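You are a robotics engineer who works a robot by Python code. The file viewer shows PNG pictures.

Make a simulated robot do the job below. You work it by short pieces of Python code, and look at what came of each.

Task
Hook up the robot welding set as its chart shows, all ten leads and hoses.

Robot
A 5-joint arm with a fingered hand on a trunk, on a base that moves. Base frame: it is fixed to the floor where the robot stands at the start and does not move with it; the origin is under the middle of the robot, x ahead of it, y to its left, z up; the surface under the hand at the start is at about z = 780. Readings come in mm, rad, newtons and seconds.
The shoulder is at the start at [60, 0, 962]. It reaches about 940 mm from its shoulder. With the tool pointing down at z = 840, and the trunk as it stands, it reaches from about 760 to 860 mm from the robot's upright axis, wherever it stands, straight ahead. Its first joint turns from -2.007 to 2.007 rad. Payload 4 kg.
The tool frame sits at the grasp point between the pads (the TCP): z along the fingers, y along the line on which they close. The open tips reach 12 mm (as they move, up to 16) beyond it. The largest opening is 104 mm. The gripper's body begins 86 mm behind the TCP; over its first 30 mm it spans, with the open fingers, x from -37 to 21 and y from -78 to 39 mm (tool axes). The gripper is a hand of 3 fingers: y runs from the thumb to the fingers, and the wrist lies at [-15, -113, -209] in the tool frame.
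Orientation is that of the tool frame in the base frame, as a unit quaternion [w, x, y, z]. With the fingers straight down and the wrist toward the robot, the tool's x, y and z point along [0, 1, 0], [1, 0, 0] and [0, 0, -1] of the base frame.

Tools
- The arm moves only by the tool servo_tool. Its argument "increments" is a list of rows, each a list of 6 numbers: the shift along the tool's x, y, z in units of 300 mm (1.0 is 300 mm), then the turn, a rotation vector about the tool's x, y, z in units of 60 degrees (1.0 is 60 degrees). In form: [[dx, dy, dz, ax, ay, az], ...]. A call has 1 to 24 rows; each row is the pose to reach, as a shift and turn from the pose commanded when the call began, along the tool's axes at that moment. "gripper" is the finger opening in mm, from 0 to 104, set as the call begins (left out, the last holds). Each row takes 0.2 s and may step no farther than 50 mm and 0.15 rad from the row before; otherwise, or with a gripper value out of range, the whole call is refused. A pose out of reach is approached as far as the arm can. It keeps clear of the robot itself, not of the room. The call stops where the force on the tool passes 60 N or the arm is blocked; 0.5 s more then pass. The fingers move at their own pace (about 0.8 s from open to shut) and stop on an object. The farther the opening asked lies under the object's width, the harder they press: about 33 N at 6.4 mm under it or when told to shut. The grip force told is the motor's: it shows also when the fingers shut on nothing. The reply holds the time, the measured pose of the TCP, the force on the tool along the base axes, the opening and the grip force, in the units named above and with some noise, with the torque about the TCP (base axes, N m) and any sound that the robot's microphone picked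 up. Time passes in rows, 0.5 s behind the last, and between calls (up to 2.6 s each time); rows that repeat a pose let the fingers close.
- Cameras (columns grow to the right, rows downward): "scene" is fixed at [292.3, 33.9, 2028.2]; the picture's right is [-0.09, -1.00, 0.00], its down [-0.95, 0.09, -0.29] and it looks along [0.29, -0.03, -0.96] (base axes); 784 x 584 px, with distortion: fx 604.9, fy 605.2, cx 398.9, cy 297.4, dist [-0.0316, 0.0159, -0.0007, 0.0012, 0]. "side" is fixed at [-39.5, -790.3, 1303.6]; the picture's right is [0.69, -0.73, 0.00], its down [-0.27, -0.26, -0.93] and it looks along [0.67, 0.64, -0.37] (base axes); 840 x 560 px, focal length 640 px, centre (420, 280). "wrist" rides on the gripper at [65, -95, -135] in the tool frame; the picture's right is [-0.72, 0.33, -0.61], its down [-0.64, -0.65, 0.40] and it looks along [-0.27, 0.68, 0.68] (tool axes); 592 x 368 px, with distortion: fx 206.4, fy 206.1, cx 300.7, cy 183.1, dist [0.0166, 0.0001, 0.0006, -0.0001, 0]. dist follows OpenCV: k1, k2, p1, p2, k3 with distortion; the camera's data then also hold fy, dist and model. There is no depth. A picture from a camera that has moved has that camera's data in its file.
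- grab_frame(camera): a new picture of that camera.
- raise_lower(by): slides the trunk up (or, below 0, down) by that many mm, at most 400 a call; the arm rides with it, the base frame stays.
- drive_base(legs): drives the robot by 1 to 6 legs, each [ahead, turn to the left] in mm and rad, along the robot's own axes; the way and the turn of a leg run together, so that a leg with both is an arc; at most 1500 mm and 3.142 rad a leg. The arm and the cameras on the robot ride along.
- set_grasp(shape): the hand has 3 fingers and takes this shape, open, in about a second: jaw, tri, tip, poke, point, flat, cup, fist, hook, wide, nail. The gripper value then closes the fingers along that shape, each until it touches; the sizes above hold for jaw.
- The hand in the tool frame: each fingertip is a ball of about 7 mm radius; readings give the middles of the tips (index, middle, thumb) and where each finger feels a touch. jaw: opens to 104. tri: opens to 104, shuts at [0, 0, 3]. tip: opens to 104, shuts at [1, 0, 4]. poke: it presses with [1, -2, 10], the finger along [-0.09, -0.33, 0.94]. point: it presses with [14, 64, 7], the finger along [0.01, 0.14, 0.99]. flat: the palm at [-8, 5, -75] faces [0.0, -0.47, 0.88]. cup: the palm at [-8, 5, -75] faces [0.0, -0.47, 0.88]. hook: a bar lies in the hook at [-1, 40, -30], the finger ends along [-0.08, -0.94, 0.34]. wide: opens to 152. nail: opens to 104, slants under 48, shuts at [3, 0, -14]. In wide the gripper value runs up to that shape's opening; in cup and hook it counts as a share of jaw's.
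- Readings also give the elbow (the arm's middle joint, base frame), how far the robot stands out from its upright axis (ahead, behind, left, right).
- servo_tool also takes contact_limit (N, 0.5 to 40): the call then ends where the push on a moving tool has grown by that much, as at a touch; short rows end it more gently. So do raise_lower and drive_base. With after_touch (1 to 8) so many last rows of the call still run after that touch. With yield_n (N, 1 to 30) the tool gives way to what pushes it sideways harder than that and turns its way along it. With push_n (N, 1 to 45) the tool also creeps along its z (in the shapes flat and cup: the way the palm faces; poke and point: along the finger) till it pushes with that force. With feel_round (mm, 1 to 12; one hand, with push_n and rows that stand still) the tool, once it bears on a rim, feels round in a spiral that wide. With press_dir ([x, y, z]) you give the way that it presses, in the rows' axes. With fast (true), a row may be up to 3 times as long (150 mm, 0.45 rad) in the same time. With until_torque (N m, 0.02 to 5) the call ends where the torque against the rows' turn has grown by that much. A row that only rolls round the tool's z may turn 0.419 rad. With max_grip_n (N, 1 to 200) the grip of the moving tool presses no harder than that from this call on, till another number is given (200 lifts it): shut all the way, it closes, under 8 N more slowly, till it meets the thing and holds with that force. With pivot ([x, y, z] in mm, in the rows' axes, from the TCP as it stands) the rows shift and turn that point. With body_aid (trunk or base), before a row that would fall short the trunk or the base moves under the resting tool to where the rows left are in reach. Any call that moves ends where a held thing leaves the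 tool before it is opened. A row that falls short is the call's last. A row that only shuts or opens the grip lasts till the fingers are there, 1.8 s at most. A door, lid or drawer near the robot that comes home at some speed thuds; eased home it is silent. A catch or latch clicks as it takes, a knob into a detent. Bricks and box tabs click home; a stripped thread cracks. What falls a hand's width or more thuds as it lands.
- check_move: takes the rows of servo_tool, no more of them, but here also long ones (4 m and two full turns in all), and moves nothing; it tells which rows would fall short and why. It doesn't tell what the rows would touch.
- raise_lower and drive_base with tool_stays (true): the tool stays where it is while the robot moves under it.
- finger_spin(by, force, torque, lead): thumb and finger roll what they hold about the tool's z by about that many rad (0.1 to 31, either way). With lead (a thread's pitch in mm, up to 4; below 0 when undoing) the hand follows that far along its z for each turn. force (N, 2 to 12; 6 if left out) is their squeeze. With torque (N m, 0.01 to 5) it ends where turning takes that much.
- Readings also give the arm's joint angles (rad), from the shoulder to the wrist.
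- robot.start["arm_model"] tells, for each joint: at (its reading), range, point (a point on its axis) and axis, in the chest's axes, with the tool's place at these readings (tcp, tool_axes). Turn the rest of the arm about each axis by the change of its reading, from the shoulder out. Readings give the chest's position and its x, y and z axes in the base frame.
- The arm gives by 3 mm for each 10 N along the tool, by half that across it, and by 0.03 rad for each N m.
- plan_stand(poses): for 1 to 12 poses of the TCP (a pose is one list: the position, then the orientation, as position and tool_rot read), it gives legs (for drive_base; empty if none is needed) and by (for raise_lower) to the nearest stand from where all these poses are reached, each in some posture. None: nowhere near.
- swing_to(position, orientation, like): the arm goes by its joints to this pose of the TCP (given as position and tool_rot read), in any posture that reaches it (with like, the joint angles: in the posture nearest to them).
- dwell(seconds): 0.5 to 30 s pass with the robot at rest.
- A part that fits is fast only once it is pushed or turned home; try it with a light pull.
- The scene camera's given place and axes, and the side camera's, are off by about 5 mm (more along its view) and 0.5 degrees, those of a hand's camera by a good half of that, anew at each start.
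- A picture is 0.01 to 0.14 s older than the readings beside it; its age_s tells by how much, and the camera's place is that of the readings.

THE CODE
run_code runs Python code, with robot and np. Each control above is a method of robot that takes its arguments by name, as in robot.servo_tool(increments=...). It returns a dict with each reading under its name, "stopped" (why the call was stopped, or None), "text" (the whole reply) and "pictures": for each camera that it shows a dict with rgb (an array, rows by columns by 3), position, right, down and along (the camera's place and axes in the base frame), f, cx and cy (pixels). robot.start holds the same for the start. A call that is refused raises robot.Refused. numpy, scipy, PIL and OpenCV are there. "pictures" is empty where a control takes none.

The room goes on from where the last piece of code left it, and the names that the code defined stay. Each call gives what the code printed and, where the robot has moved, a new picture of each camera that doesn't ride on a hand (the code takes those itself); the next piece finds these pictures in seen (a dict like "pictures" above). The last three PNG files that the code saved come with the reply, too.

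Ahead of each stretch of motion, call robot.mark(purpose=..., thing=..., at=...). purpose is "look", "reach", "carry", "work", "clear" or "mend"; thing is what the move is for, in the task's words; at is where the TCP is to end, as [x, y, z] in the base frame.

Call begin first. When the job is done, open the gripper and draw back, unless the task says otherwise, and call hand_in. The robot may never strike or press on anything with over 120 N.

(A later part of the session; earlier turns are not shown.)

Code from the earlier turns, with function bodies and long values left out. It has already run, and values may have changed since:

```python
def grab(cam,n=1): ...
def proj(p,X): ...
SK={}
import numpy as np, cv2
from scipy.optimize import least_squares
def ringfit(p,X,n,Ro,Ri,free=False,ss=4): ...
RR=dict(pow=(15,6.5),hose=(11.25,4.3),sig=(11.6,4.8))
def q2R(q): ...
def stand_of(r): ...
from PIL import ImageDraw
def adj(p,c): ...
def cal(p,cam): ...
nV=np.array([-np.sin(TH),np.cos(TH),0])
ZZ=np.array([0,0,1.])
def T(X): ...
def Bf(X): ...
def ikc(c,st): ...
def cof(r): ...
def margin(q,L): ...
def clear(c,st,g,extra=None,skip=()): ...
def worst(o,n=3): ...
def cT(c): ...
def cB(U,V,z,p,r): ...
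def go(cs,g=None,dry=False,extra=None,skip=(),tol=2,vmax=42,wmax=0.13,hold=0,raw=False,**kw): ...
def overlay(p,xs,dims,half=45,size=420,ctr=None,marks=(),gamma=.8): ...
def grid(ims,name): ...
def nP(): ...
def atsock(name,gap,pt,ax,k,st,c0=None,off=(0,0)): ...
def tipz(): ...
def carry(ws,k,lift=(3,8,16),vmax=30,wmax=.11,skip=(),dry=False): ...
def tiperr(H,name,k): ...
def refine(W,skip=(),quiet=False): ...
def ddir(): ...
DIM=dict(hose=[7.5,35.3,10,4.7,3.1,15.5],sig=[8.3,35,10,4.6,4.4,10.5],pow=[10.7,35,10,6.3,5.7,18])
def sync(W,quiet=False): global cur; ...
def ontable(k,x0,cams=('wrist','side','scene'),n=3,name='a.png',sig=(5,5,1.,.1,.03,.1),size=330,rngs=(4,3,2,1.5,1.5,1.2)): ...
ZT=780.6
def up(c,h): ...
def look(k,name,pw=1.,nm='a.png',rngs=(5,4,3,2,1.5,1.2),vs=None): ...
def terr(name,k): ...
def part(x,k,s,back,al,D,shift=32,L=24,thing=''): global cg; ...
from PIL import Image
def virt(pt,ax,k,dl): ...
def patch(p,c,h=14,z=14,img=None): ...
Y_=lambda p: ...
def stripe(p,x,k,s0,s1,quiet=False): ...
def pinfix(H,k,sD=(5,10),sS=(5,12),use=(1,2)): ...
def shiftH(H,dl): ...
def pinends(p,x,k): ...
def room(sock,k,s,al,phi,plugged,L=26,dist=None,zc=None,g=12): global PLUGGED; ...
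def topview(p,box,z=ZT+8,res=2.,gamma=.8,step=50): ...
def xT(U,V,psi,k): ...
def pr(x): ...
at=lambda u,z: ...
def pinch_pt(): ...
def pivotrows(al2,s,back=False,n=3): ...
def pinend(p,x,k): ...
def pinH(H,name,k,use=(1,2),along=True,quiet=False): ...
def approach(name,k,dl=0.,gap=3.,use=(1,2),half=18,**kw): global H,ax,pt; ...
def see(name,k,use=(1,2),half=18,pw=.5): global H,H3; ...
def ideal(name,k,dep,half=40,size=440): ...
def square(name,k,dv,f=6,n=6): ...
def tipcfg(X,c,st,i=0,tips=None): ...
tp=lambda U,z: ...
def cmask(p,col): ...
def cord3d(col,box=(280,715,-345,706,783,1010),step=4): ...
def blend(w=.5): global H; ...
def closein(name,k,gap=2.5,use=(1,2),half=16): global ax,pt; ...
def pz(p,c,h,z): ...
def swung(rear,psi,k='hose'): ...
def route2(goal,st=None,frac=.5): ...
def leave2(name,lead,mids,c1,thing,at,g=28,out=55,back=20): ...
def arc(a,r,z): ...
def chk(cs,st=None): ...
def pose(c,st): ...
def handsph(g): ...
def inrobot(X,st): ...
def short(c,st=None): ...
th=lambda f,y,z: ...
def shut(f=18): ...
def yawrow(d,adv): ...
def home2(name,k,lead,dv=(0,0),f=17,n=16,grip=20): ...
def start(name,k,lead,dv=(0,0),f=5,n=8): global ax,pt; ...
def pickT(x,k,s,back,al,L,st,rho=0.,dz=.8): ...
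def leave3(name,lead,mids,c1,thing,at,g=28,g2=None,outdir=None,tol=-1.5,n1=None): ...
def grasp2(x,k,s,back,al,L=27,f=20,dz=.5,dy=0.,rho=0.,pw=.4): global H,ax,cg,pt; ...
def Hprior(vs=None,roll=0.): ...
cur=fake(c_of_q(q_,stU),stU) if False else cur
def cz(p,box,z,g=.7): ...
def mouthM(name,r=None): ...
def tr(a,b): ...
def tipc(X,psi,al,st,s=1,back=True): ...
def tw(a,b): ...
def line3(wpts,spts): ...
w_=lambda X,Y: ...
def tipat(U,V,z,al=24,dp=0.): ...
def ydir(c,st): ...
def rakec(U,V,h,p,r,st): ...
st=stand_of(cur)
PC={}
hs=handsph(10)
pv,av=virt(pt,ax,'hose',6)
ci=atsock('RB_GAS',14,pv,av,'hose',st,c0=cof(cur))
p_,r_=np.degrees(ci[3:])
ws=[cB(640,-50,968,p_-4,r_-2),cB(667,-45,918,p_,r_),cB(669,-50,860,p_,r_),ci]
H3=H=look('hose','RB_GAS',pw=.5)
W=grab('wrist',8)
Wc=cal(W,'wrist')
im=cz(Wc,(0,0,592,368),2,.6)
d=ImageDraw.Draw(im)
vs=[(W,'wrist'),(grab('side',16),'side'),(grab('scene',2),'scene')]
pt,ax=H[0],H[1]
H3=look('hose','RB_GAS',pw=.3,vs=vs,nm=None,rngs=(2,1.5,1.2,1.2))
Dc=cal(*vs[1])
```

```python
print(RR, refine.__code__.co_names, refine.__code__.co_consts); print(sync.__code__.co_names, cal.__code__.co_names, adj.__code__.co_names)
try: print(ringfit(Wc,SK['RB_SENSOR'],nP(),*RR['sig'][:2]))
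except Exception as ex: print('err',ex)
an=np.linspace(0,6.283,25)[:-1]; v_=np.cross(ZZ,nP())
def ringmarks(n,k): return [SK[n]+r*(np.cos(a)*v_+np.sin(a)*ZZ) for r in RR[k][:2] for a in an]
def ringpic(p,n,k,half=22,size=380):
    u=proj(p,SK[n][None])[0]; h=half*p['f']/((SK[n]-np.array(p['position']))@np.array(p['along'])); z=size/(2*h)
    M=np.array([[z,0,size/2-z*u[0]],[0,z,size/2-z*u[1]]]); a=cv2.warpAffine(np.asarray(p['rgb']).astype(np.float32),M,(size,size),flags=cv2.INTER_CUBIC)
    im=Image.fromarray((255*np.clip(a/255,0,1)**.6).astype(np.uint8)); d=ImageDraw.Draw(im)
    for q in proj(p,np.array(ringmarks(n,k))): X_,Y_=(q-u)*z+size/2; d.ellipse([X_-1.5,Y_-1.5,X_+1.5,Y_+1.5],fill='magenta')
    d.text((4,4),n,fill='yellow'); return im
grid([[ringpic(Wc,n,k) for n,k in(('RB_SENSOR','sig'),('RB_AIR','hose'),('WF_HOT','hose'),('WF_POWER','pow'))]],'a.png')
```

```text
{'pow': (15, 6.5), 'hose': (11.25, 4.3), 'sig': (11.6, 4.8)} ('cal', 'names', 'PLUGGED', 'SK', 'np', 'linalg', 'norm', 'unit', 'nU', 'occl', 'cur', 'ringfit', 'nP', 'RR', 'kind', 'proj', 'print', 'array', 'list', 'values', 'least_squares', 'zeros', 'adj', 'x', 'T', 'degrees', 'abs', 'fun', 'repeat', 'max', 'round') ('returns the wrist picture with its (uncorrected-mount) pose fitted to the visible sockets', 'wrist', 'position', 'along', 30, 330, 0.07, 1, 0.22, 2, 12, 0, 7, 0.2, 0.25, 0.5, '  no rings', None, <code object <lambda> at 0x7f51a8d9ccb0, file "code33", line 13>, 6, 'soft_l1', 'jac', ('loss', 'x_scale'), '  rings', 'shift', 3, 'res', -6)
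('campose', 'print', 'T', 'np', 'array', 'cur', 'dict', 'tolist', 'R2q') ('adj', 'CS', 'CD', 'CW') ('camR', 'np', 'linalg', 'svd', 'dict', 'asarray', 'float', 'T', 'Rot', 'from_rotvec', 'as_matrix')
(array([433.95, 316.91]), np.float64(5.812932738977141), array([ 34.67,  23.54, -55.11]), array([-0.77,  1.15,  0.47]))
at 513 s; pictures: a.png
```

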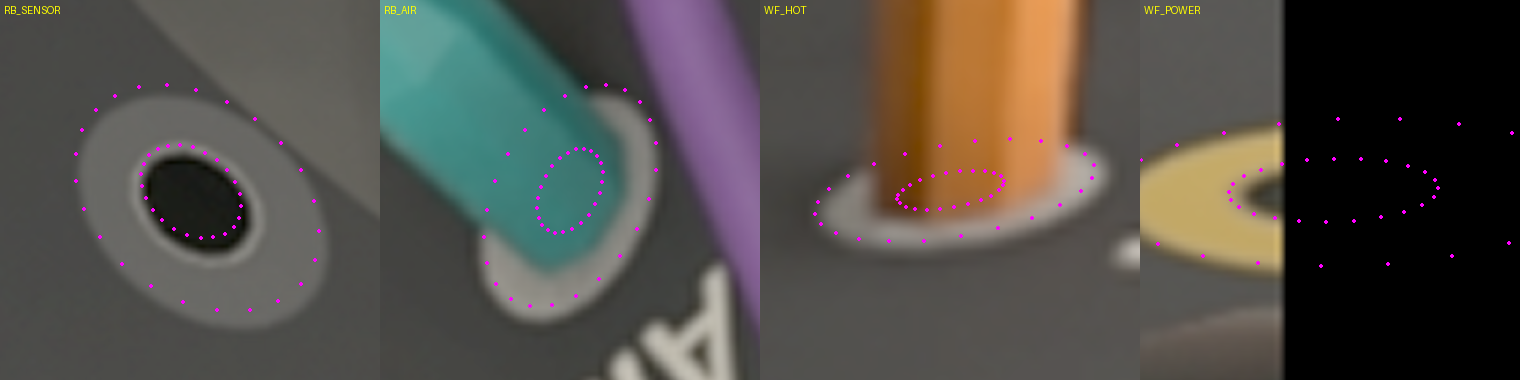

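```python
def fixW(W,offs):
    Wc=cal(W,'wrist'); Xs=np.array([SK[n] for n in offs]); tg=proj(Wc,Xs)+np.array(list(offs.values()))
    def f(d):
        p=dict(W); p['position']=np.array(W['position'])+d
        return np.r_[((proj(cal(p,'wrist'),Xs)-tg)/.3).ravel(),d/2.]
    s=least_squares(f,np.zeros(3)); print('shift',T(s.x),s.fun.round(1)); p=dict(W); p['position']=np.array(W['position'])+s.x; return p,s.x
W2,dW=fixW(W,{'RB_SENSOR':(.9,1.7),'RB_AIR':(.05,1.4),'WF_HOT':(.8,.9)})
sync(W2); vs=[(W2,'wrist'),vs[1],vs[2]]
H3=look('hose','RB_GAS',pw=.3,vs=vs,nm=None,rngs=(2,1.5,1.2,1.2)); print(stripe(Dc,H3[2],'hose',8,14))
grid([[ringpic(cal(W2,'wrist'),n,k) for n,k in(('RB_SENSOR','sig'),('RB_AIR','hose'),('WF_HOT','hose'))]+[overlay(Dc,[H3[2]],[DIM['hose']],half=18,size=380,ctr=H3[2][:3]+nP()*8,gamma=.55)]],'a.png')
```

```text
shift [-0.56  0.38 -0.72] [-0.   0.5  0.6 -0.1 -0.8 -0.9 -0.2  0.2 -0.4]
  sync [-0.56  0.38 -0.72]
  fit face [690.01 -53.93 830.21] az 1.8 el -5.8 roll -33 n [48, 50, 0] med 0.39 sd [0.25 0.26 0.26] [0.43 0.42] 
  in hand [-23.43  -1.18  -1.4 ] [-0.901, 0.061, 0.429] offset y,out [-1.46  0.17] L 28.8
  tip-socket [-15.59  -2.91  -7.4 ] ang [ 2.02 -5.82]
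  stripe [0.73 0.43 0.33 0.2  0.22] th -60
(array([-0.18, -0.48, -0.86]), np.float64(0.37984836957350765))
at 513 s; pictures: a.png
```

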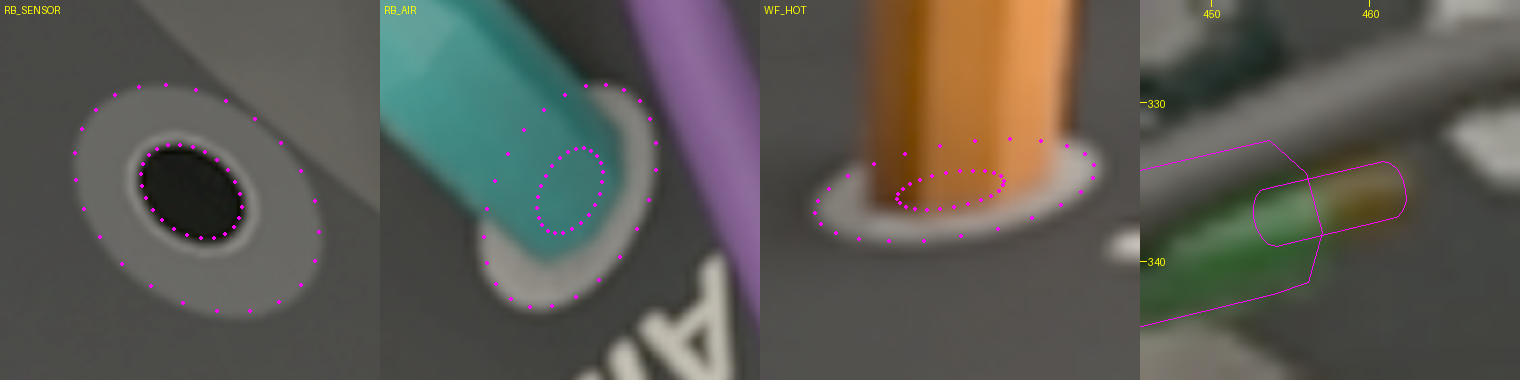

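```python
H=shiftH(H3,-ZZ*.2); pt,ax=H[0],H[1]; Wold=np.asarray(W['rgb']).astype(float); Rw_old=None
cp=atsock('RB_GAS',4,pt,ax,'hose',st,c0=cof(cur)); print(cT(cp))
go([cp],vmax=7,wmax=.06,tol=-3)
W=grab('wrist',8); Wc=cal(W,'wrist'); Dc=cal(grab('side',16),'side')
p=dict(W); p['position']=np.array(W['position'])+dW; W2=p; sync(W2)
Hp=Hprior([(W2,'wrist')],roll=H[2][5]); tiperr(Hp,'RB_GAS','hose')
grid([[ringpic(cal(W2,'wrist'),n,k) for n,k in(('RB_SENSOR','sig'),('RB_AIR','hose'),('WF_HOT','hose'))],
      [overlay(Dc,[Hp[2]],[DIM['hose']],half=30,size=380,ctr=Hp[2][:3],gamma=.55,marks=[SK['RB_GAS']]),overlay(Dc,[],[],half=18,size=380,ctr=Hp[2][:3]+nP()*10,gamma=.55),overlay(cal(W2,'wrist'),[Hp[2]],[DIM['hose']],half=35,size=380,gamma=.55)]],'a.png')
```

```text
[ 681.03  -55.47  825.74   67.69 -100.52]
rows 4 clear [('RB_BUS', 26.5), ('RB', 28.8), ('table', 29.3), ('tips', 38.0)] margin 0.39
t 513.9 stop None c [ 680.87  -54.59  826.8    67.71 -100.35] st [  -2.53   15.62  -87.37 1056.2 ] F [0.27 0.67 0.1 ] g 8.9 7.8 
    touch : [[1.3, 5.9, -12.5], None, [2.6, -8.3, -13.7]]
    joints allow a turn about the tool's z of : [0.0, 0.0]
   err [-0.16  0.88  1.06  0.01  0.16]
  sync [ 0.96  0.42 -0.77]
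  tip-socket [-3.19  1.15  0.28] ang [-0.21 -0.03]
at 514 s; pictures: scene, side, a.png
```

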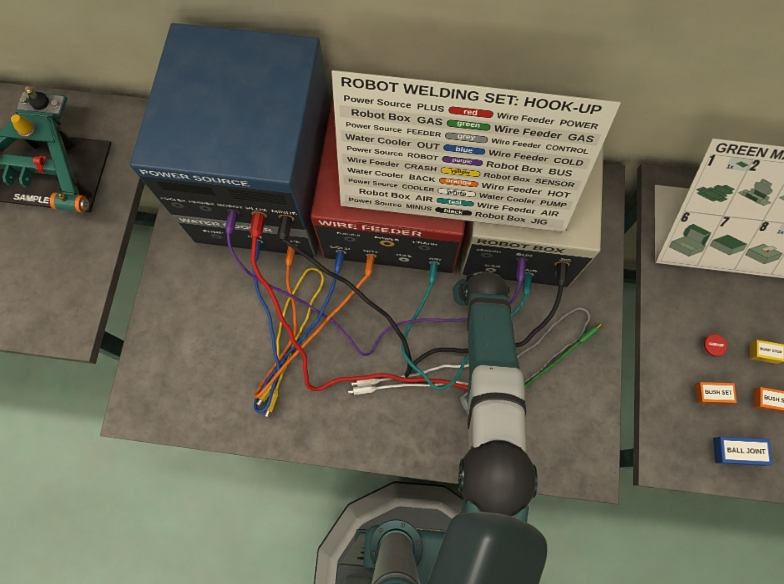

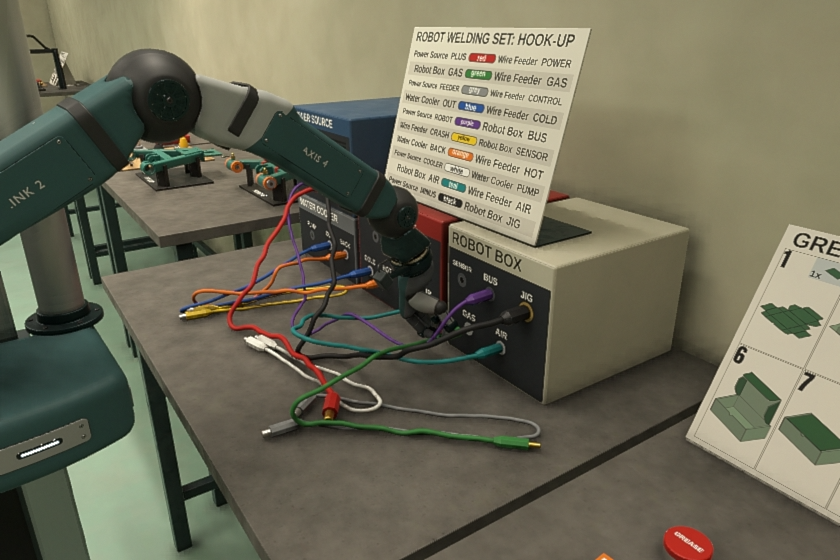

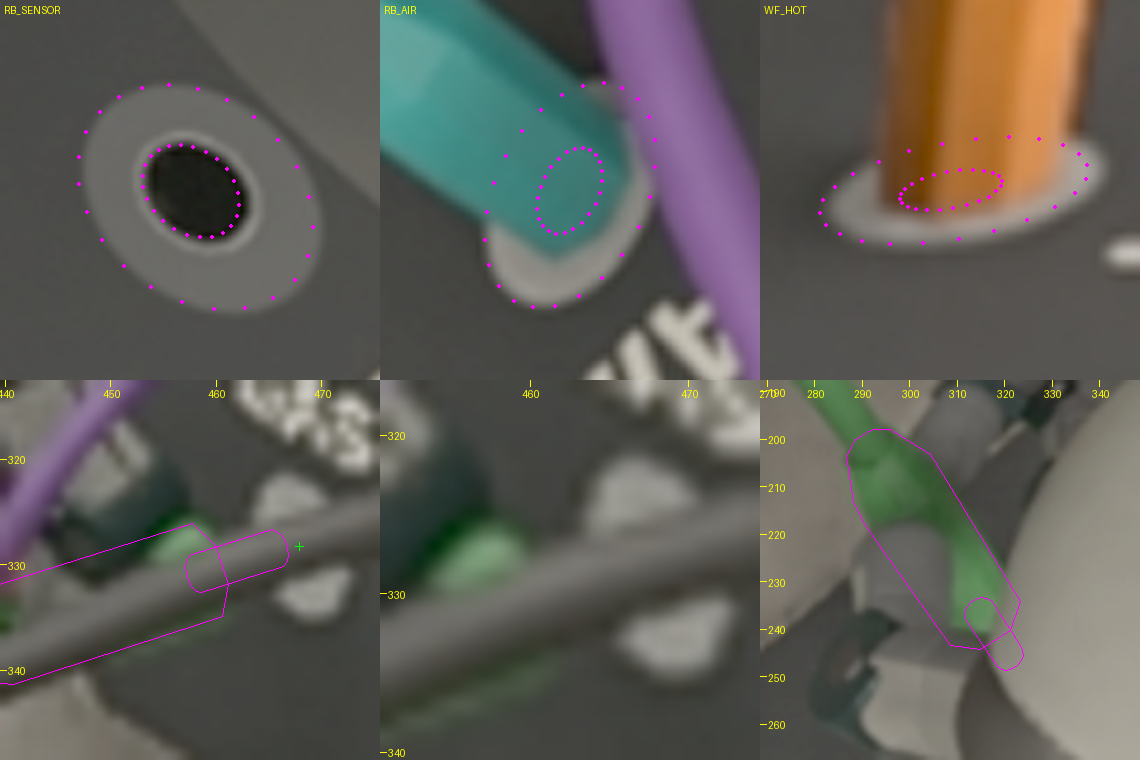

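```python
W3,d3=fixW(W2,{'RB_SENSOR':(.55,.1),'RB_AIR':(-.05,0),'WF_HOT':(.5,.05)})
H=Hprior([(W3,'wrist')],roll=H[2][5]); e=terr('RB_GAS','hose'); print(e)
e=start('RB_GAS','hose','green',dv=(-e[1],-e[2]+.1),f=4); print(mouthM('RB_GAS')); ideal('RB_GAS','hose',e[0])
```

```text
shift [ 0.15 -0.12 -0.28] [-0.2  0.1  0.5  0.4 -0.5 -0.7  0.1 -0.1 -0.1]
[-3.04  1.04  0.  ]
t 514.2 stop None c [ 680.87  -54.59  826.6    67.71 -100.35] st [  -2.53   15.62  -87.37 1056.2 ] F [-0.32  0.54  0.2 ] g 8.9 8.2 
    touch : [[2.2, 6.5, -11.9], None, [2.0, -7.8, -12.8]]
    joints allow a turn about the tool's z of : [0.0, 0.0]
t 516.3 stop None c [ 689.24  -54.53  826.3    67.74 -100.5 ] st [  -2.55   15.71  -87.37 1056.2 ] F [-2.    1.72 -0.8 ] g 9.0 12.8 
    touch : [[1.0, 6.1, -11.4], None, [4.1, -9.1, -13.8]]
    joints allow a turn about the tool's z of : [0.0, 0.0]
from [-3.04  1.04  0.  ] to [ 3.88  1.27 -0.6 ] F -2.0
(array([-2.  ,  1.72, -0.8 ]), array([-0.01,  0.06, -0.01]))
  no rings
at 516 s; pictures: scene, side, a.png
```

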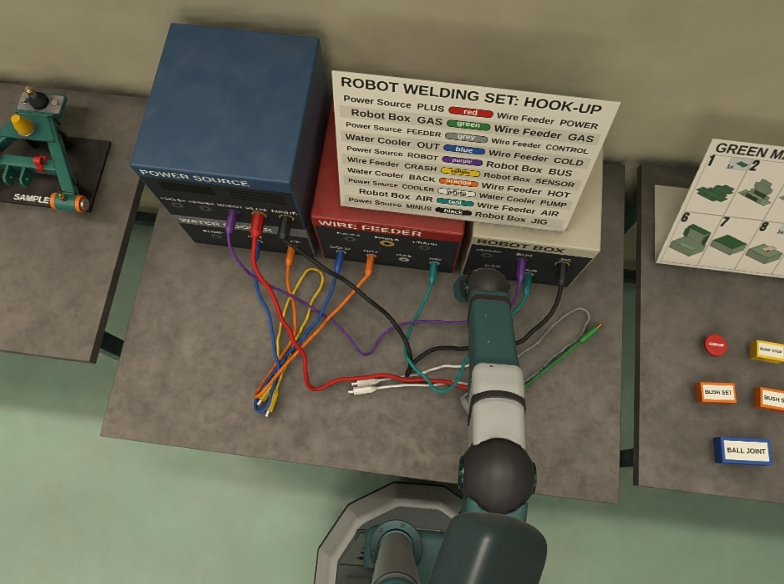

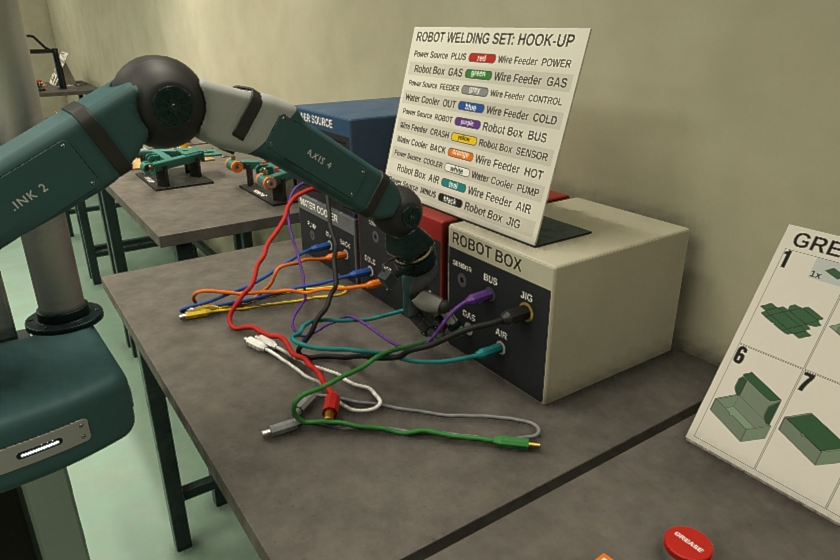

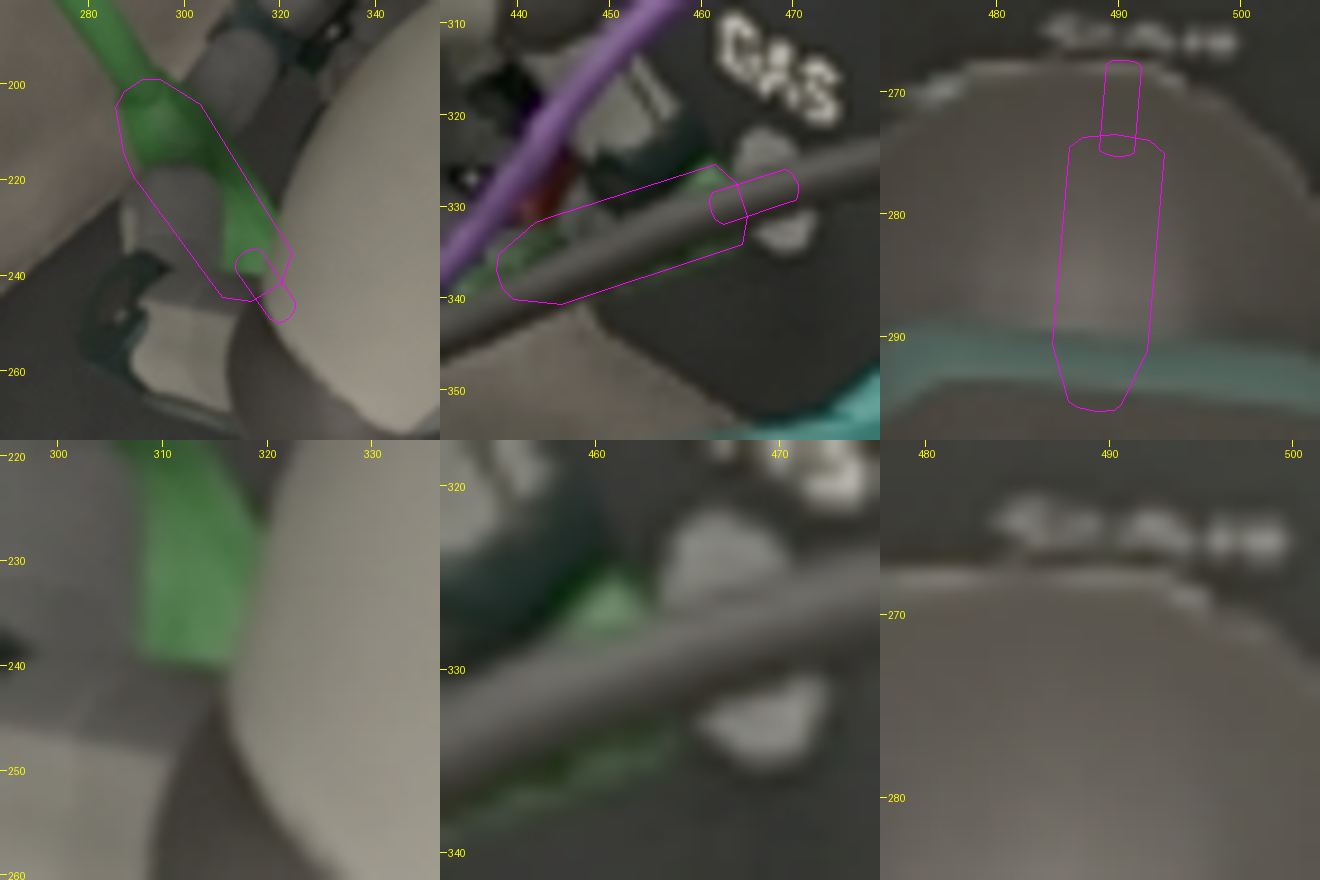

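```python
ok=home2('RB_GAS','hose','green',dv=(-.5,0),f=17,n=15,grip=24); print(ok,mouthM('RB_GAS')); ideal('RB_GAS','hose',16)
```

```text
t 519.6 stop None c [ 702.58  -55.66  826.9    67.94 -100.54] st [  -4.64   16.39  -87.48 1055.7 ] F [-19.34   0.05   1.1 ] g 9.1 23.8 
    mean force : [-10.99, 5.14, -0.71]
    touch : [[-0.3, 5.9, -10.1], None, [2.9, -9.0, -12.1]]
    joints allow a turn about the tool's z of : [0.0, 0.0]
    heard : snap
depth [17.6  -0.2   1.01] [[3.0, 10.4, -13.9], [-8.5, -1.8, -58.9], [3.7, -13.7, -15.2]]
True (array([-19.34,   0.05,   1.1 ]), array([-0.02,  0.16,  0.06]))
  no rings
at 520 s; pictures: scene, side, a.png
```

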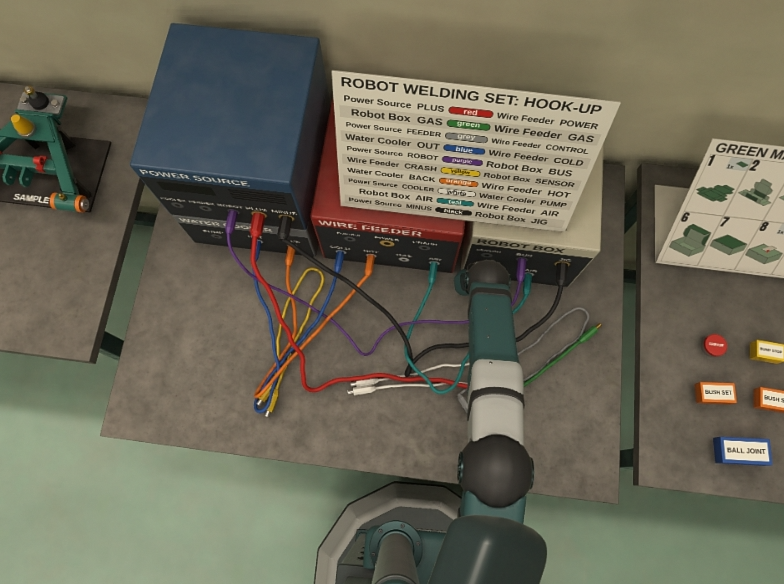

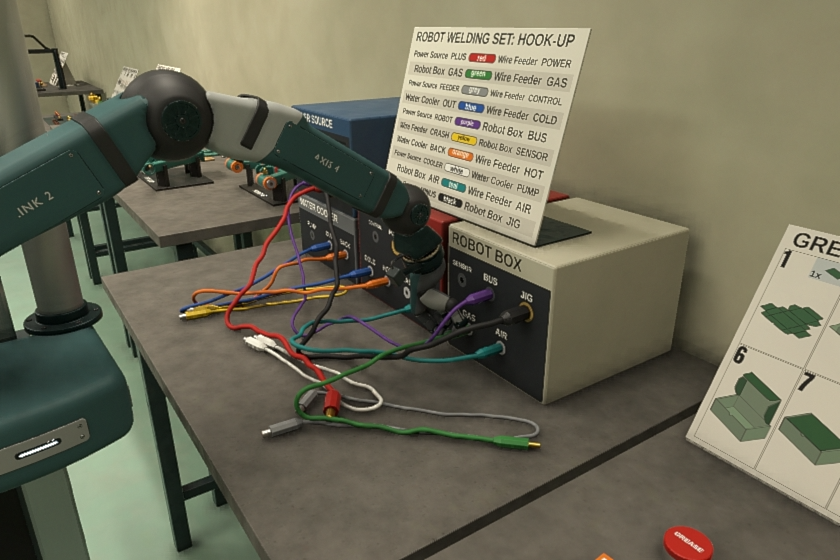

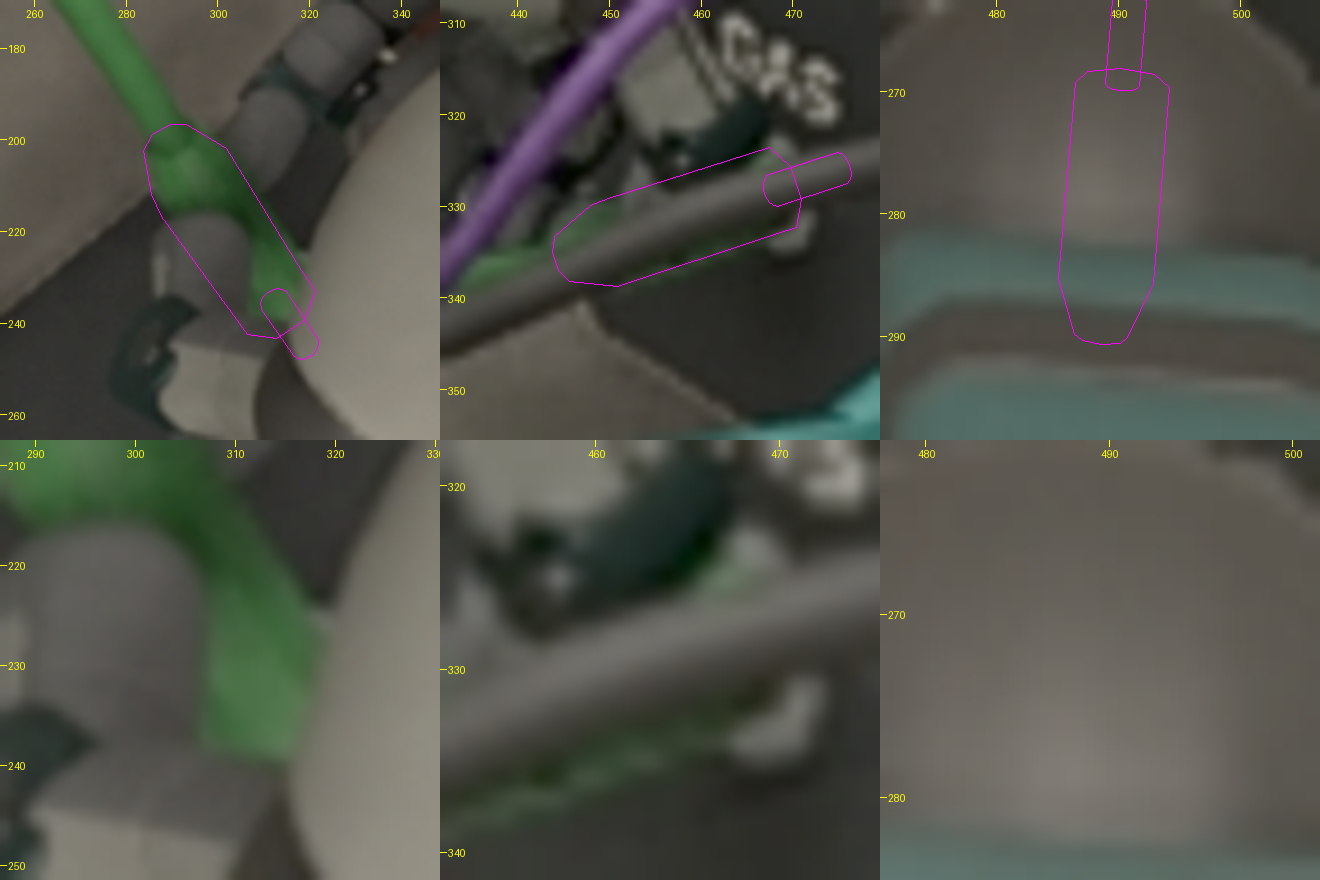

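```python
Sc=cal(grab('scene',8),'scene'); Dc=cal(grab('side',8),'side')
im1=topview(Sc,(420,720,-360,-80),res=2.6); im2=cz(Dc,(420,390,560,480),6)
grid([[im1,im2]],'b.png')
xg=ontable('hose',xT(632,-293,-43,'hose'),cams=('side','scene'),sig=(8,8,2,.15,.1,.2),rngs=(6,5,4,3,2,1.5,1.2)); print(pr(xg))
st=stand_of(cur)
for al in (28,33,38,43):
    c,e=pickT(xg,'hose',-1,False,al,28,st)[:2]; q,R,re=ikc(c,st)[:3]; print(al,cT(c),'mis %.1f'%np.degrees(e),round(re),round(margin(q,re),2),worst(clear(c,st,28)[0],4))
```

```text
fit face [ 633.35 -289.46  789.24] az -44.9 el 0.5 roll -10 n [103, 55] med 0.42 sd [0.15 0.15 0.13] [0.36 0.33] 
[ 633.3 -289.5  789.2  -44.9    0.5  -10. ]
28 [ 615.51 -277.87  777.35   44.84  -41.46] mis -33.0 526 0.77 [('tips', 1.8), ('table', 2.6), ('RB_JIG', 55.8), ('RB', 62.5)]
33 [ 616.4  -278.69  778.14   42.05  -47.18] mis -28.8 519 0.77 [('tips', 1.8), ('table', 2.5), ('RB_JIG', 56.8), ('RB', 64.4)]
38 [ 617.29 -279.39  779.     39.    -52.39] mis -25.1 511 0.76 [('tips', 1.8), ('table', 2.4), ('RB_JIG', 56.1), ('RB', 66.7)]
43 [ 618.15 -279.98  779.95   35.74  -57.16] mis -22.0 504 0.76 [('tips', 1.8), ('table', 2.3), ('RB_JIG', 56.8), ('RB_AIR', 68.0)]
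at 520 s; pictures: b.png, a.png
```

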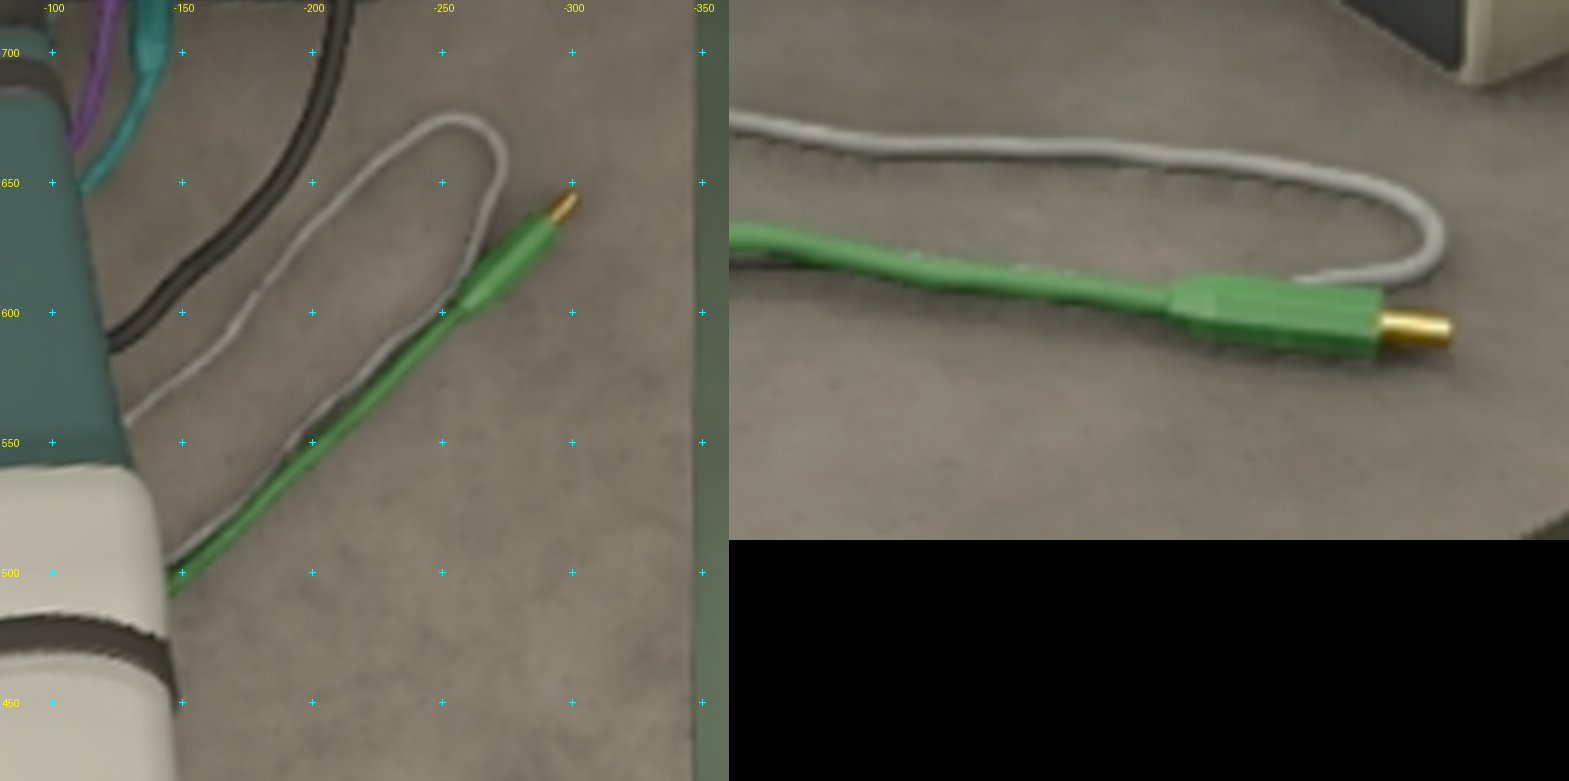

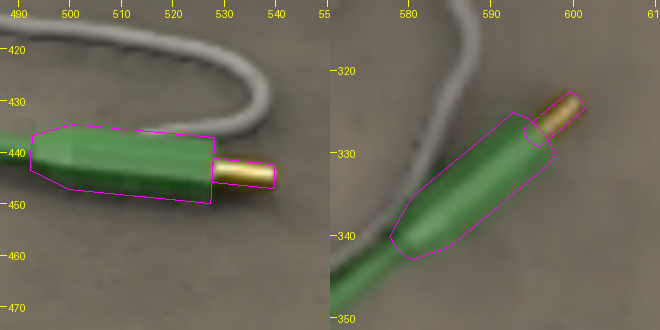

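```python
st=stand_of(cur); xv=xT(575,-295,-70,'hose'); cg=pickT(xv,'hose',-1,False,36,28,st)[0]; print(cT(cg))
TI=[[0.4,48,4.4],None,[-.4,-48.5,3]]
hv=tipcfg(Bf([647,-285,ZT+36]),cg,st,0,TI)
mids=[cB(655,-48,930,66,-98),cB(620,-110,985,58,-85),cB(598,-235,945,46,-62),up(hv,45)]
leave3('RB_GAS','green',mids,hv,'green hose, plug for Wire Feeder GAS',cg,g=26,g2=80,outdir=ZZ*.9-nP()*.35+nV*.25,n1=10)
Sc=cal(grab('scene',8),'scene'); Dc=cal(grab('side',8),'side'); W=grab('wrist',6); sync(W); Wc=cal(W,'wrist')
xg=ontable('hose',xg,name='a.png',size=400); print(pr(xg),T(np.array(cur['position'])+q2R(cur['tool_rot'])@cur['fingertips'][0]))
```

```text
[ 568.63 -278.18  778.65   40.25  -50.36]
t 520.5 stop None c [ 702.    -55.38  827.1    67.61 -100.21] st [  -3.12   16.    -87.37 1057.1 ] F [-0.62 -0.44  1.2 ] g 27.6 0.0 
    joints allow a turn about the tool's z of : [0.0, 0.0]
rows 10 clear [('RB', 13.5), ('RB_BUS', 15.5), ('WF', 27.0), ('RB_JIG', 27.9)] margin 0.37
t 523.0 stop None c [ 602.72 -225.78  942.6    47.22  -63.6 ] st [  -3.26   16.18  -87.37 1057.1 ] F [ 0.13  0.34 -0.4 ] g 26.3 0.1 
    joints allow a turn about the tool's z of : [0.0, 0.0]
   err [ 1.49 -0.41  1.47  0.27  0.14]
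rows 5 clear [('tips', 29.0), ('RB_JIG', 30.9), ('table', 34.9), ('RB', 72.9)] margin 0.73
t 524.4 stop None c [ 601.   -298.86  817.2    40.2   -50.71] st [  -3.12   16.    -87.37 1057.1 ] F [ 0.54 -0.6  -0.1 ] g 82.2 0.0 
    joints allow a turn about the tool's z of : [0.0, 0.0]
   err [ 0.62 -2.23 -3.19 -0.05 -0.35]
  sync [1.03 2.02 0.24]
  fit face [ 635.45 -287.94  787.57] az -45.1 el 1.1 roll 8 n [87, 90, 0] med 0.47 sd [0.13 0.1  0.11] [0.25 0.33] 
  sync [0. 0. 0.]
[ 635.4 -287.9  787.6  -45.1    1.1    8.5] [ 647.55 -285.37  814.48]
at 524 s; pictures: scene, side, a.png
```

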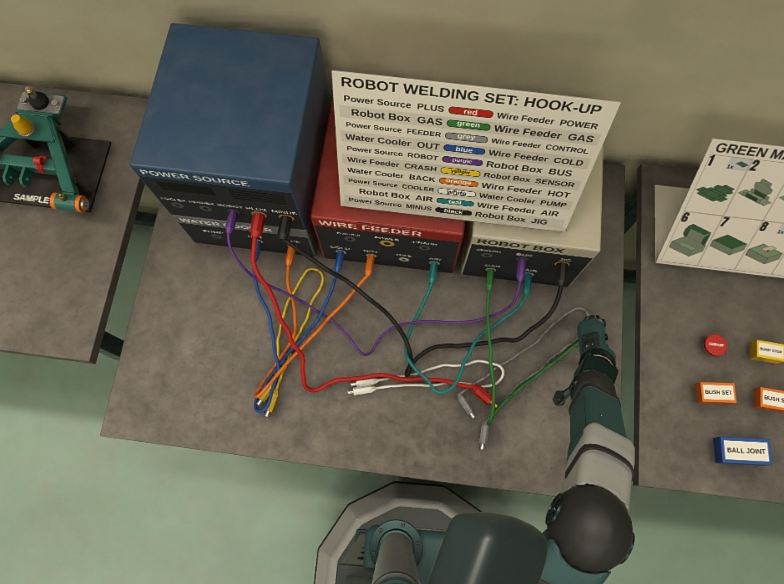

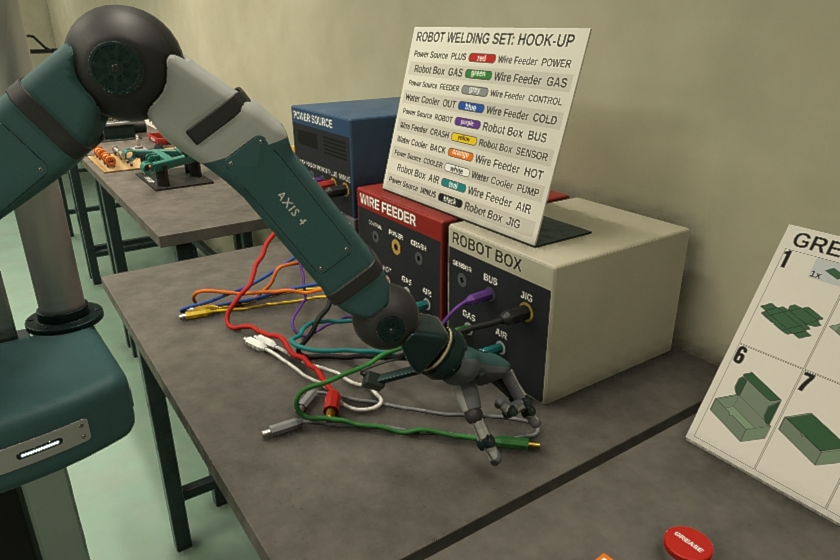

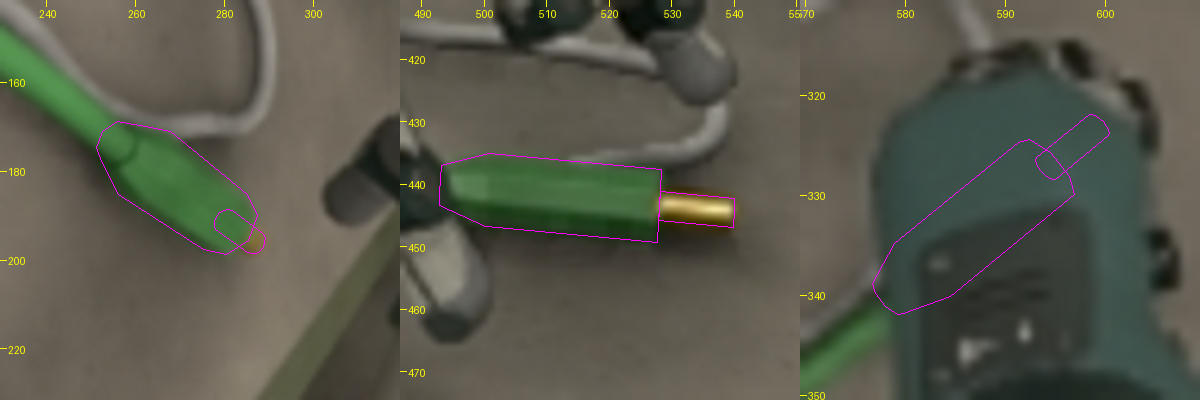

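```python
st=stand_of(cur); tips=[cur['fingertips'][0],None,cur['fingertips'][2]]
P_=[(647.5,-281,22),(647,-280,12),(645,-279,9.2),(638,-277.5,9),(626,-275,9),(612,-273,9),(600,-272,9),(596,-272,9)]
C=[tipcfg(Bf([u,v,ZT+h]),cg,st,0,tips) for u,v,h in P_]
robot.mark(purpose='work',thing='green plug: sweep it clear of the grey cord',at=C[-1][:3].tolist())
go(C,raw=True,tol=-2); print(tipz())
Dc=cal(grab('side',8),'side'); W=grab('wrist',6); sync(W); Wc=cal(W,'wrist')
grid([[topview(p,(520,700,-350,-190),z=ZT+7,res=3.5,step=20) for p in (Wc,Dc)]],'a.png')
```

```text
rows 8 clear [('tips', 1.0), ('table', 6.9), ('RB_JIG', 57.0), ('RB', 78.1)] margin 0.61
t 526.6 stop None c [ 549.31 -282.43  794.8    40.04  -50.42] st [  -3.12   16.    -87.37 1057.1 ] F [0.08 0.12 0.9 ] g 82.0 0.0 
    joints allow a turn about the tool's z of : [0.0, 0.0]
   err [-1.04  0.51  2.35 -0.21 -0.06]
[11.5 11.6]
  sync [-0.92 -0.27 -2.21]
at 527 s; pictures: scene, side, a.png
```

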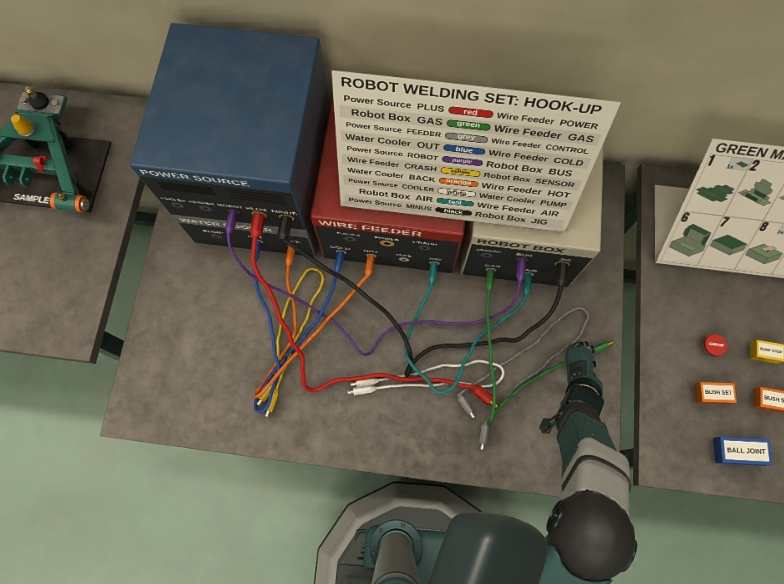

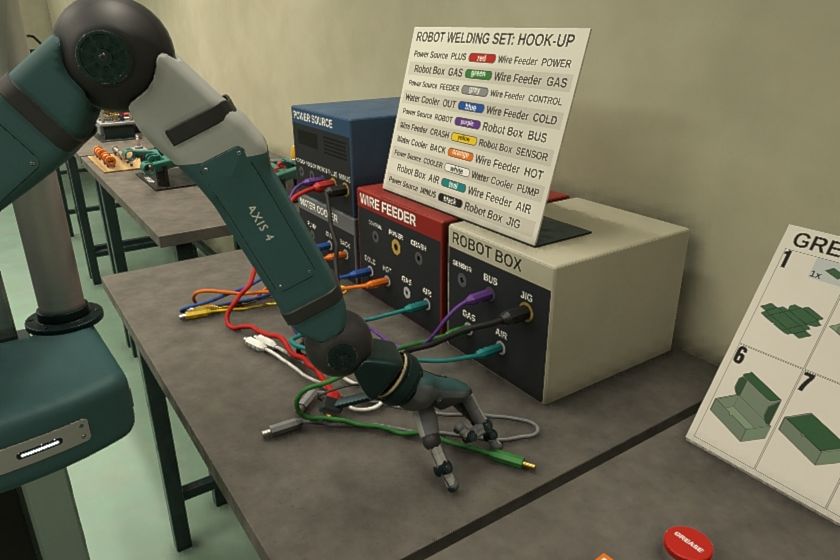

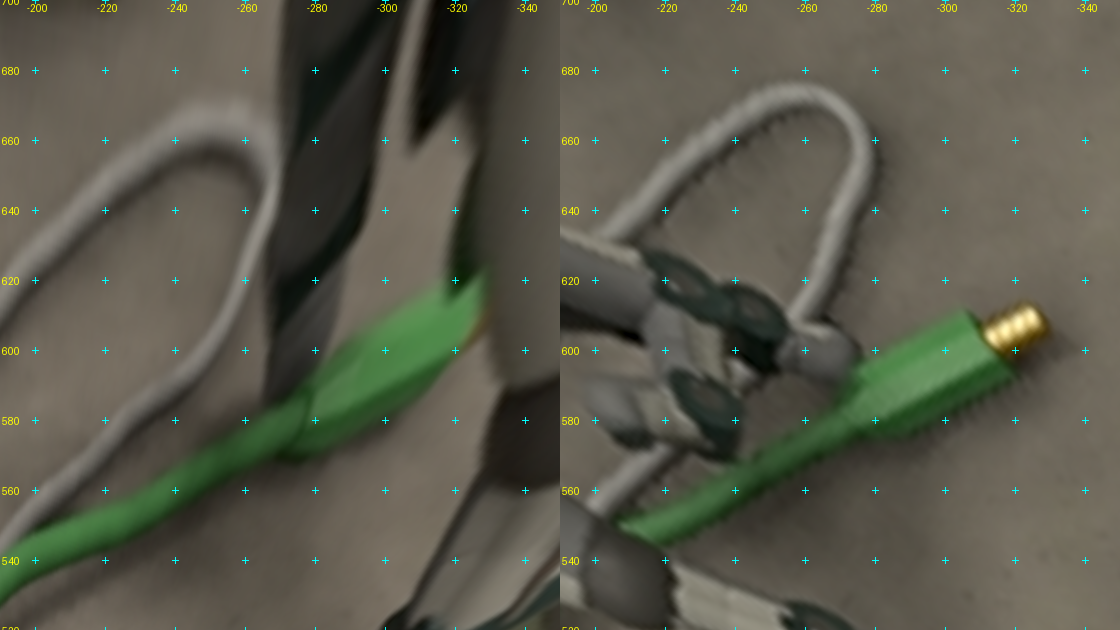

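```python
P_=[(603,-279,9),(601,-285,9),(592,-289,9),(587,-291,9)]
C=[tipcfg(Bf([u,v,ZT+h]),cg,st,0,tips) for u,v,h in P_]
go(C,raw=True,tol=-2); print(tipz())
xg=ontable('hose',xT(583,-318,-76,'hose'),cams=('wrist','side'),sig=(8,8,1,.2,.03,.2),rngs=(12,9,6,4,3,2,1.5,1.2),size=450); print(pr(xg))
for al in (30,35,40):
    c,e=pickT(xg,'hose',-1,False,al,28,st)[:2]; print(al,cT(c),'mis %.1f'%np.degrees(e))
```

```text
rows 4 clear [('tips', 1.0), ('table', 6.9), ('RB_JIG', 92.8), ('RB_AIR', 114.8)] margin 0.61
t 528.8 stop None c [ 540.85 -302.14  793.4    40.28  -50.4 ] st [  -3.12   16.    -87.37 1057.1 ] F [-0.5  -0.52  0.4 ] g 82.0 0.2 
    joints allow a turn about the tool's z of : [0.0, 0.0]
   err [-0.16 -1.71  0.95  0.03 -0.03]
[ 9.9 10.4]
  fit face [ 583.05 -323.17  787.98] az -68.7 el 0.8 roll 2 n [79, 102] med 0.51 sd [0.15 0.14 0.13] [0.5 0.4] 
  sync [ 0.44 -0.98 -1.48]
[ 583.1 -323.2  788.   -68.7    0.8    2.2]
30 [ 574.72 -305.71  777.66   43.76  -43.81] mis -11.0
35 [ 575.56 -306.53  778.47   40.86  -49.32] mis -7.0
40 [ 576.41 -307.24  779.37   37.72  -54.35] mis -3.6
at 529 s; pictures: scene, side, a.png
```

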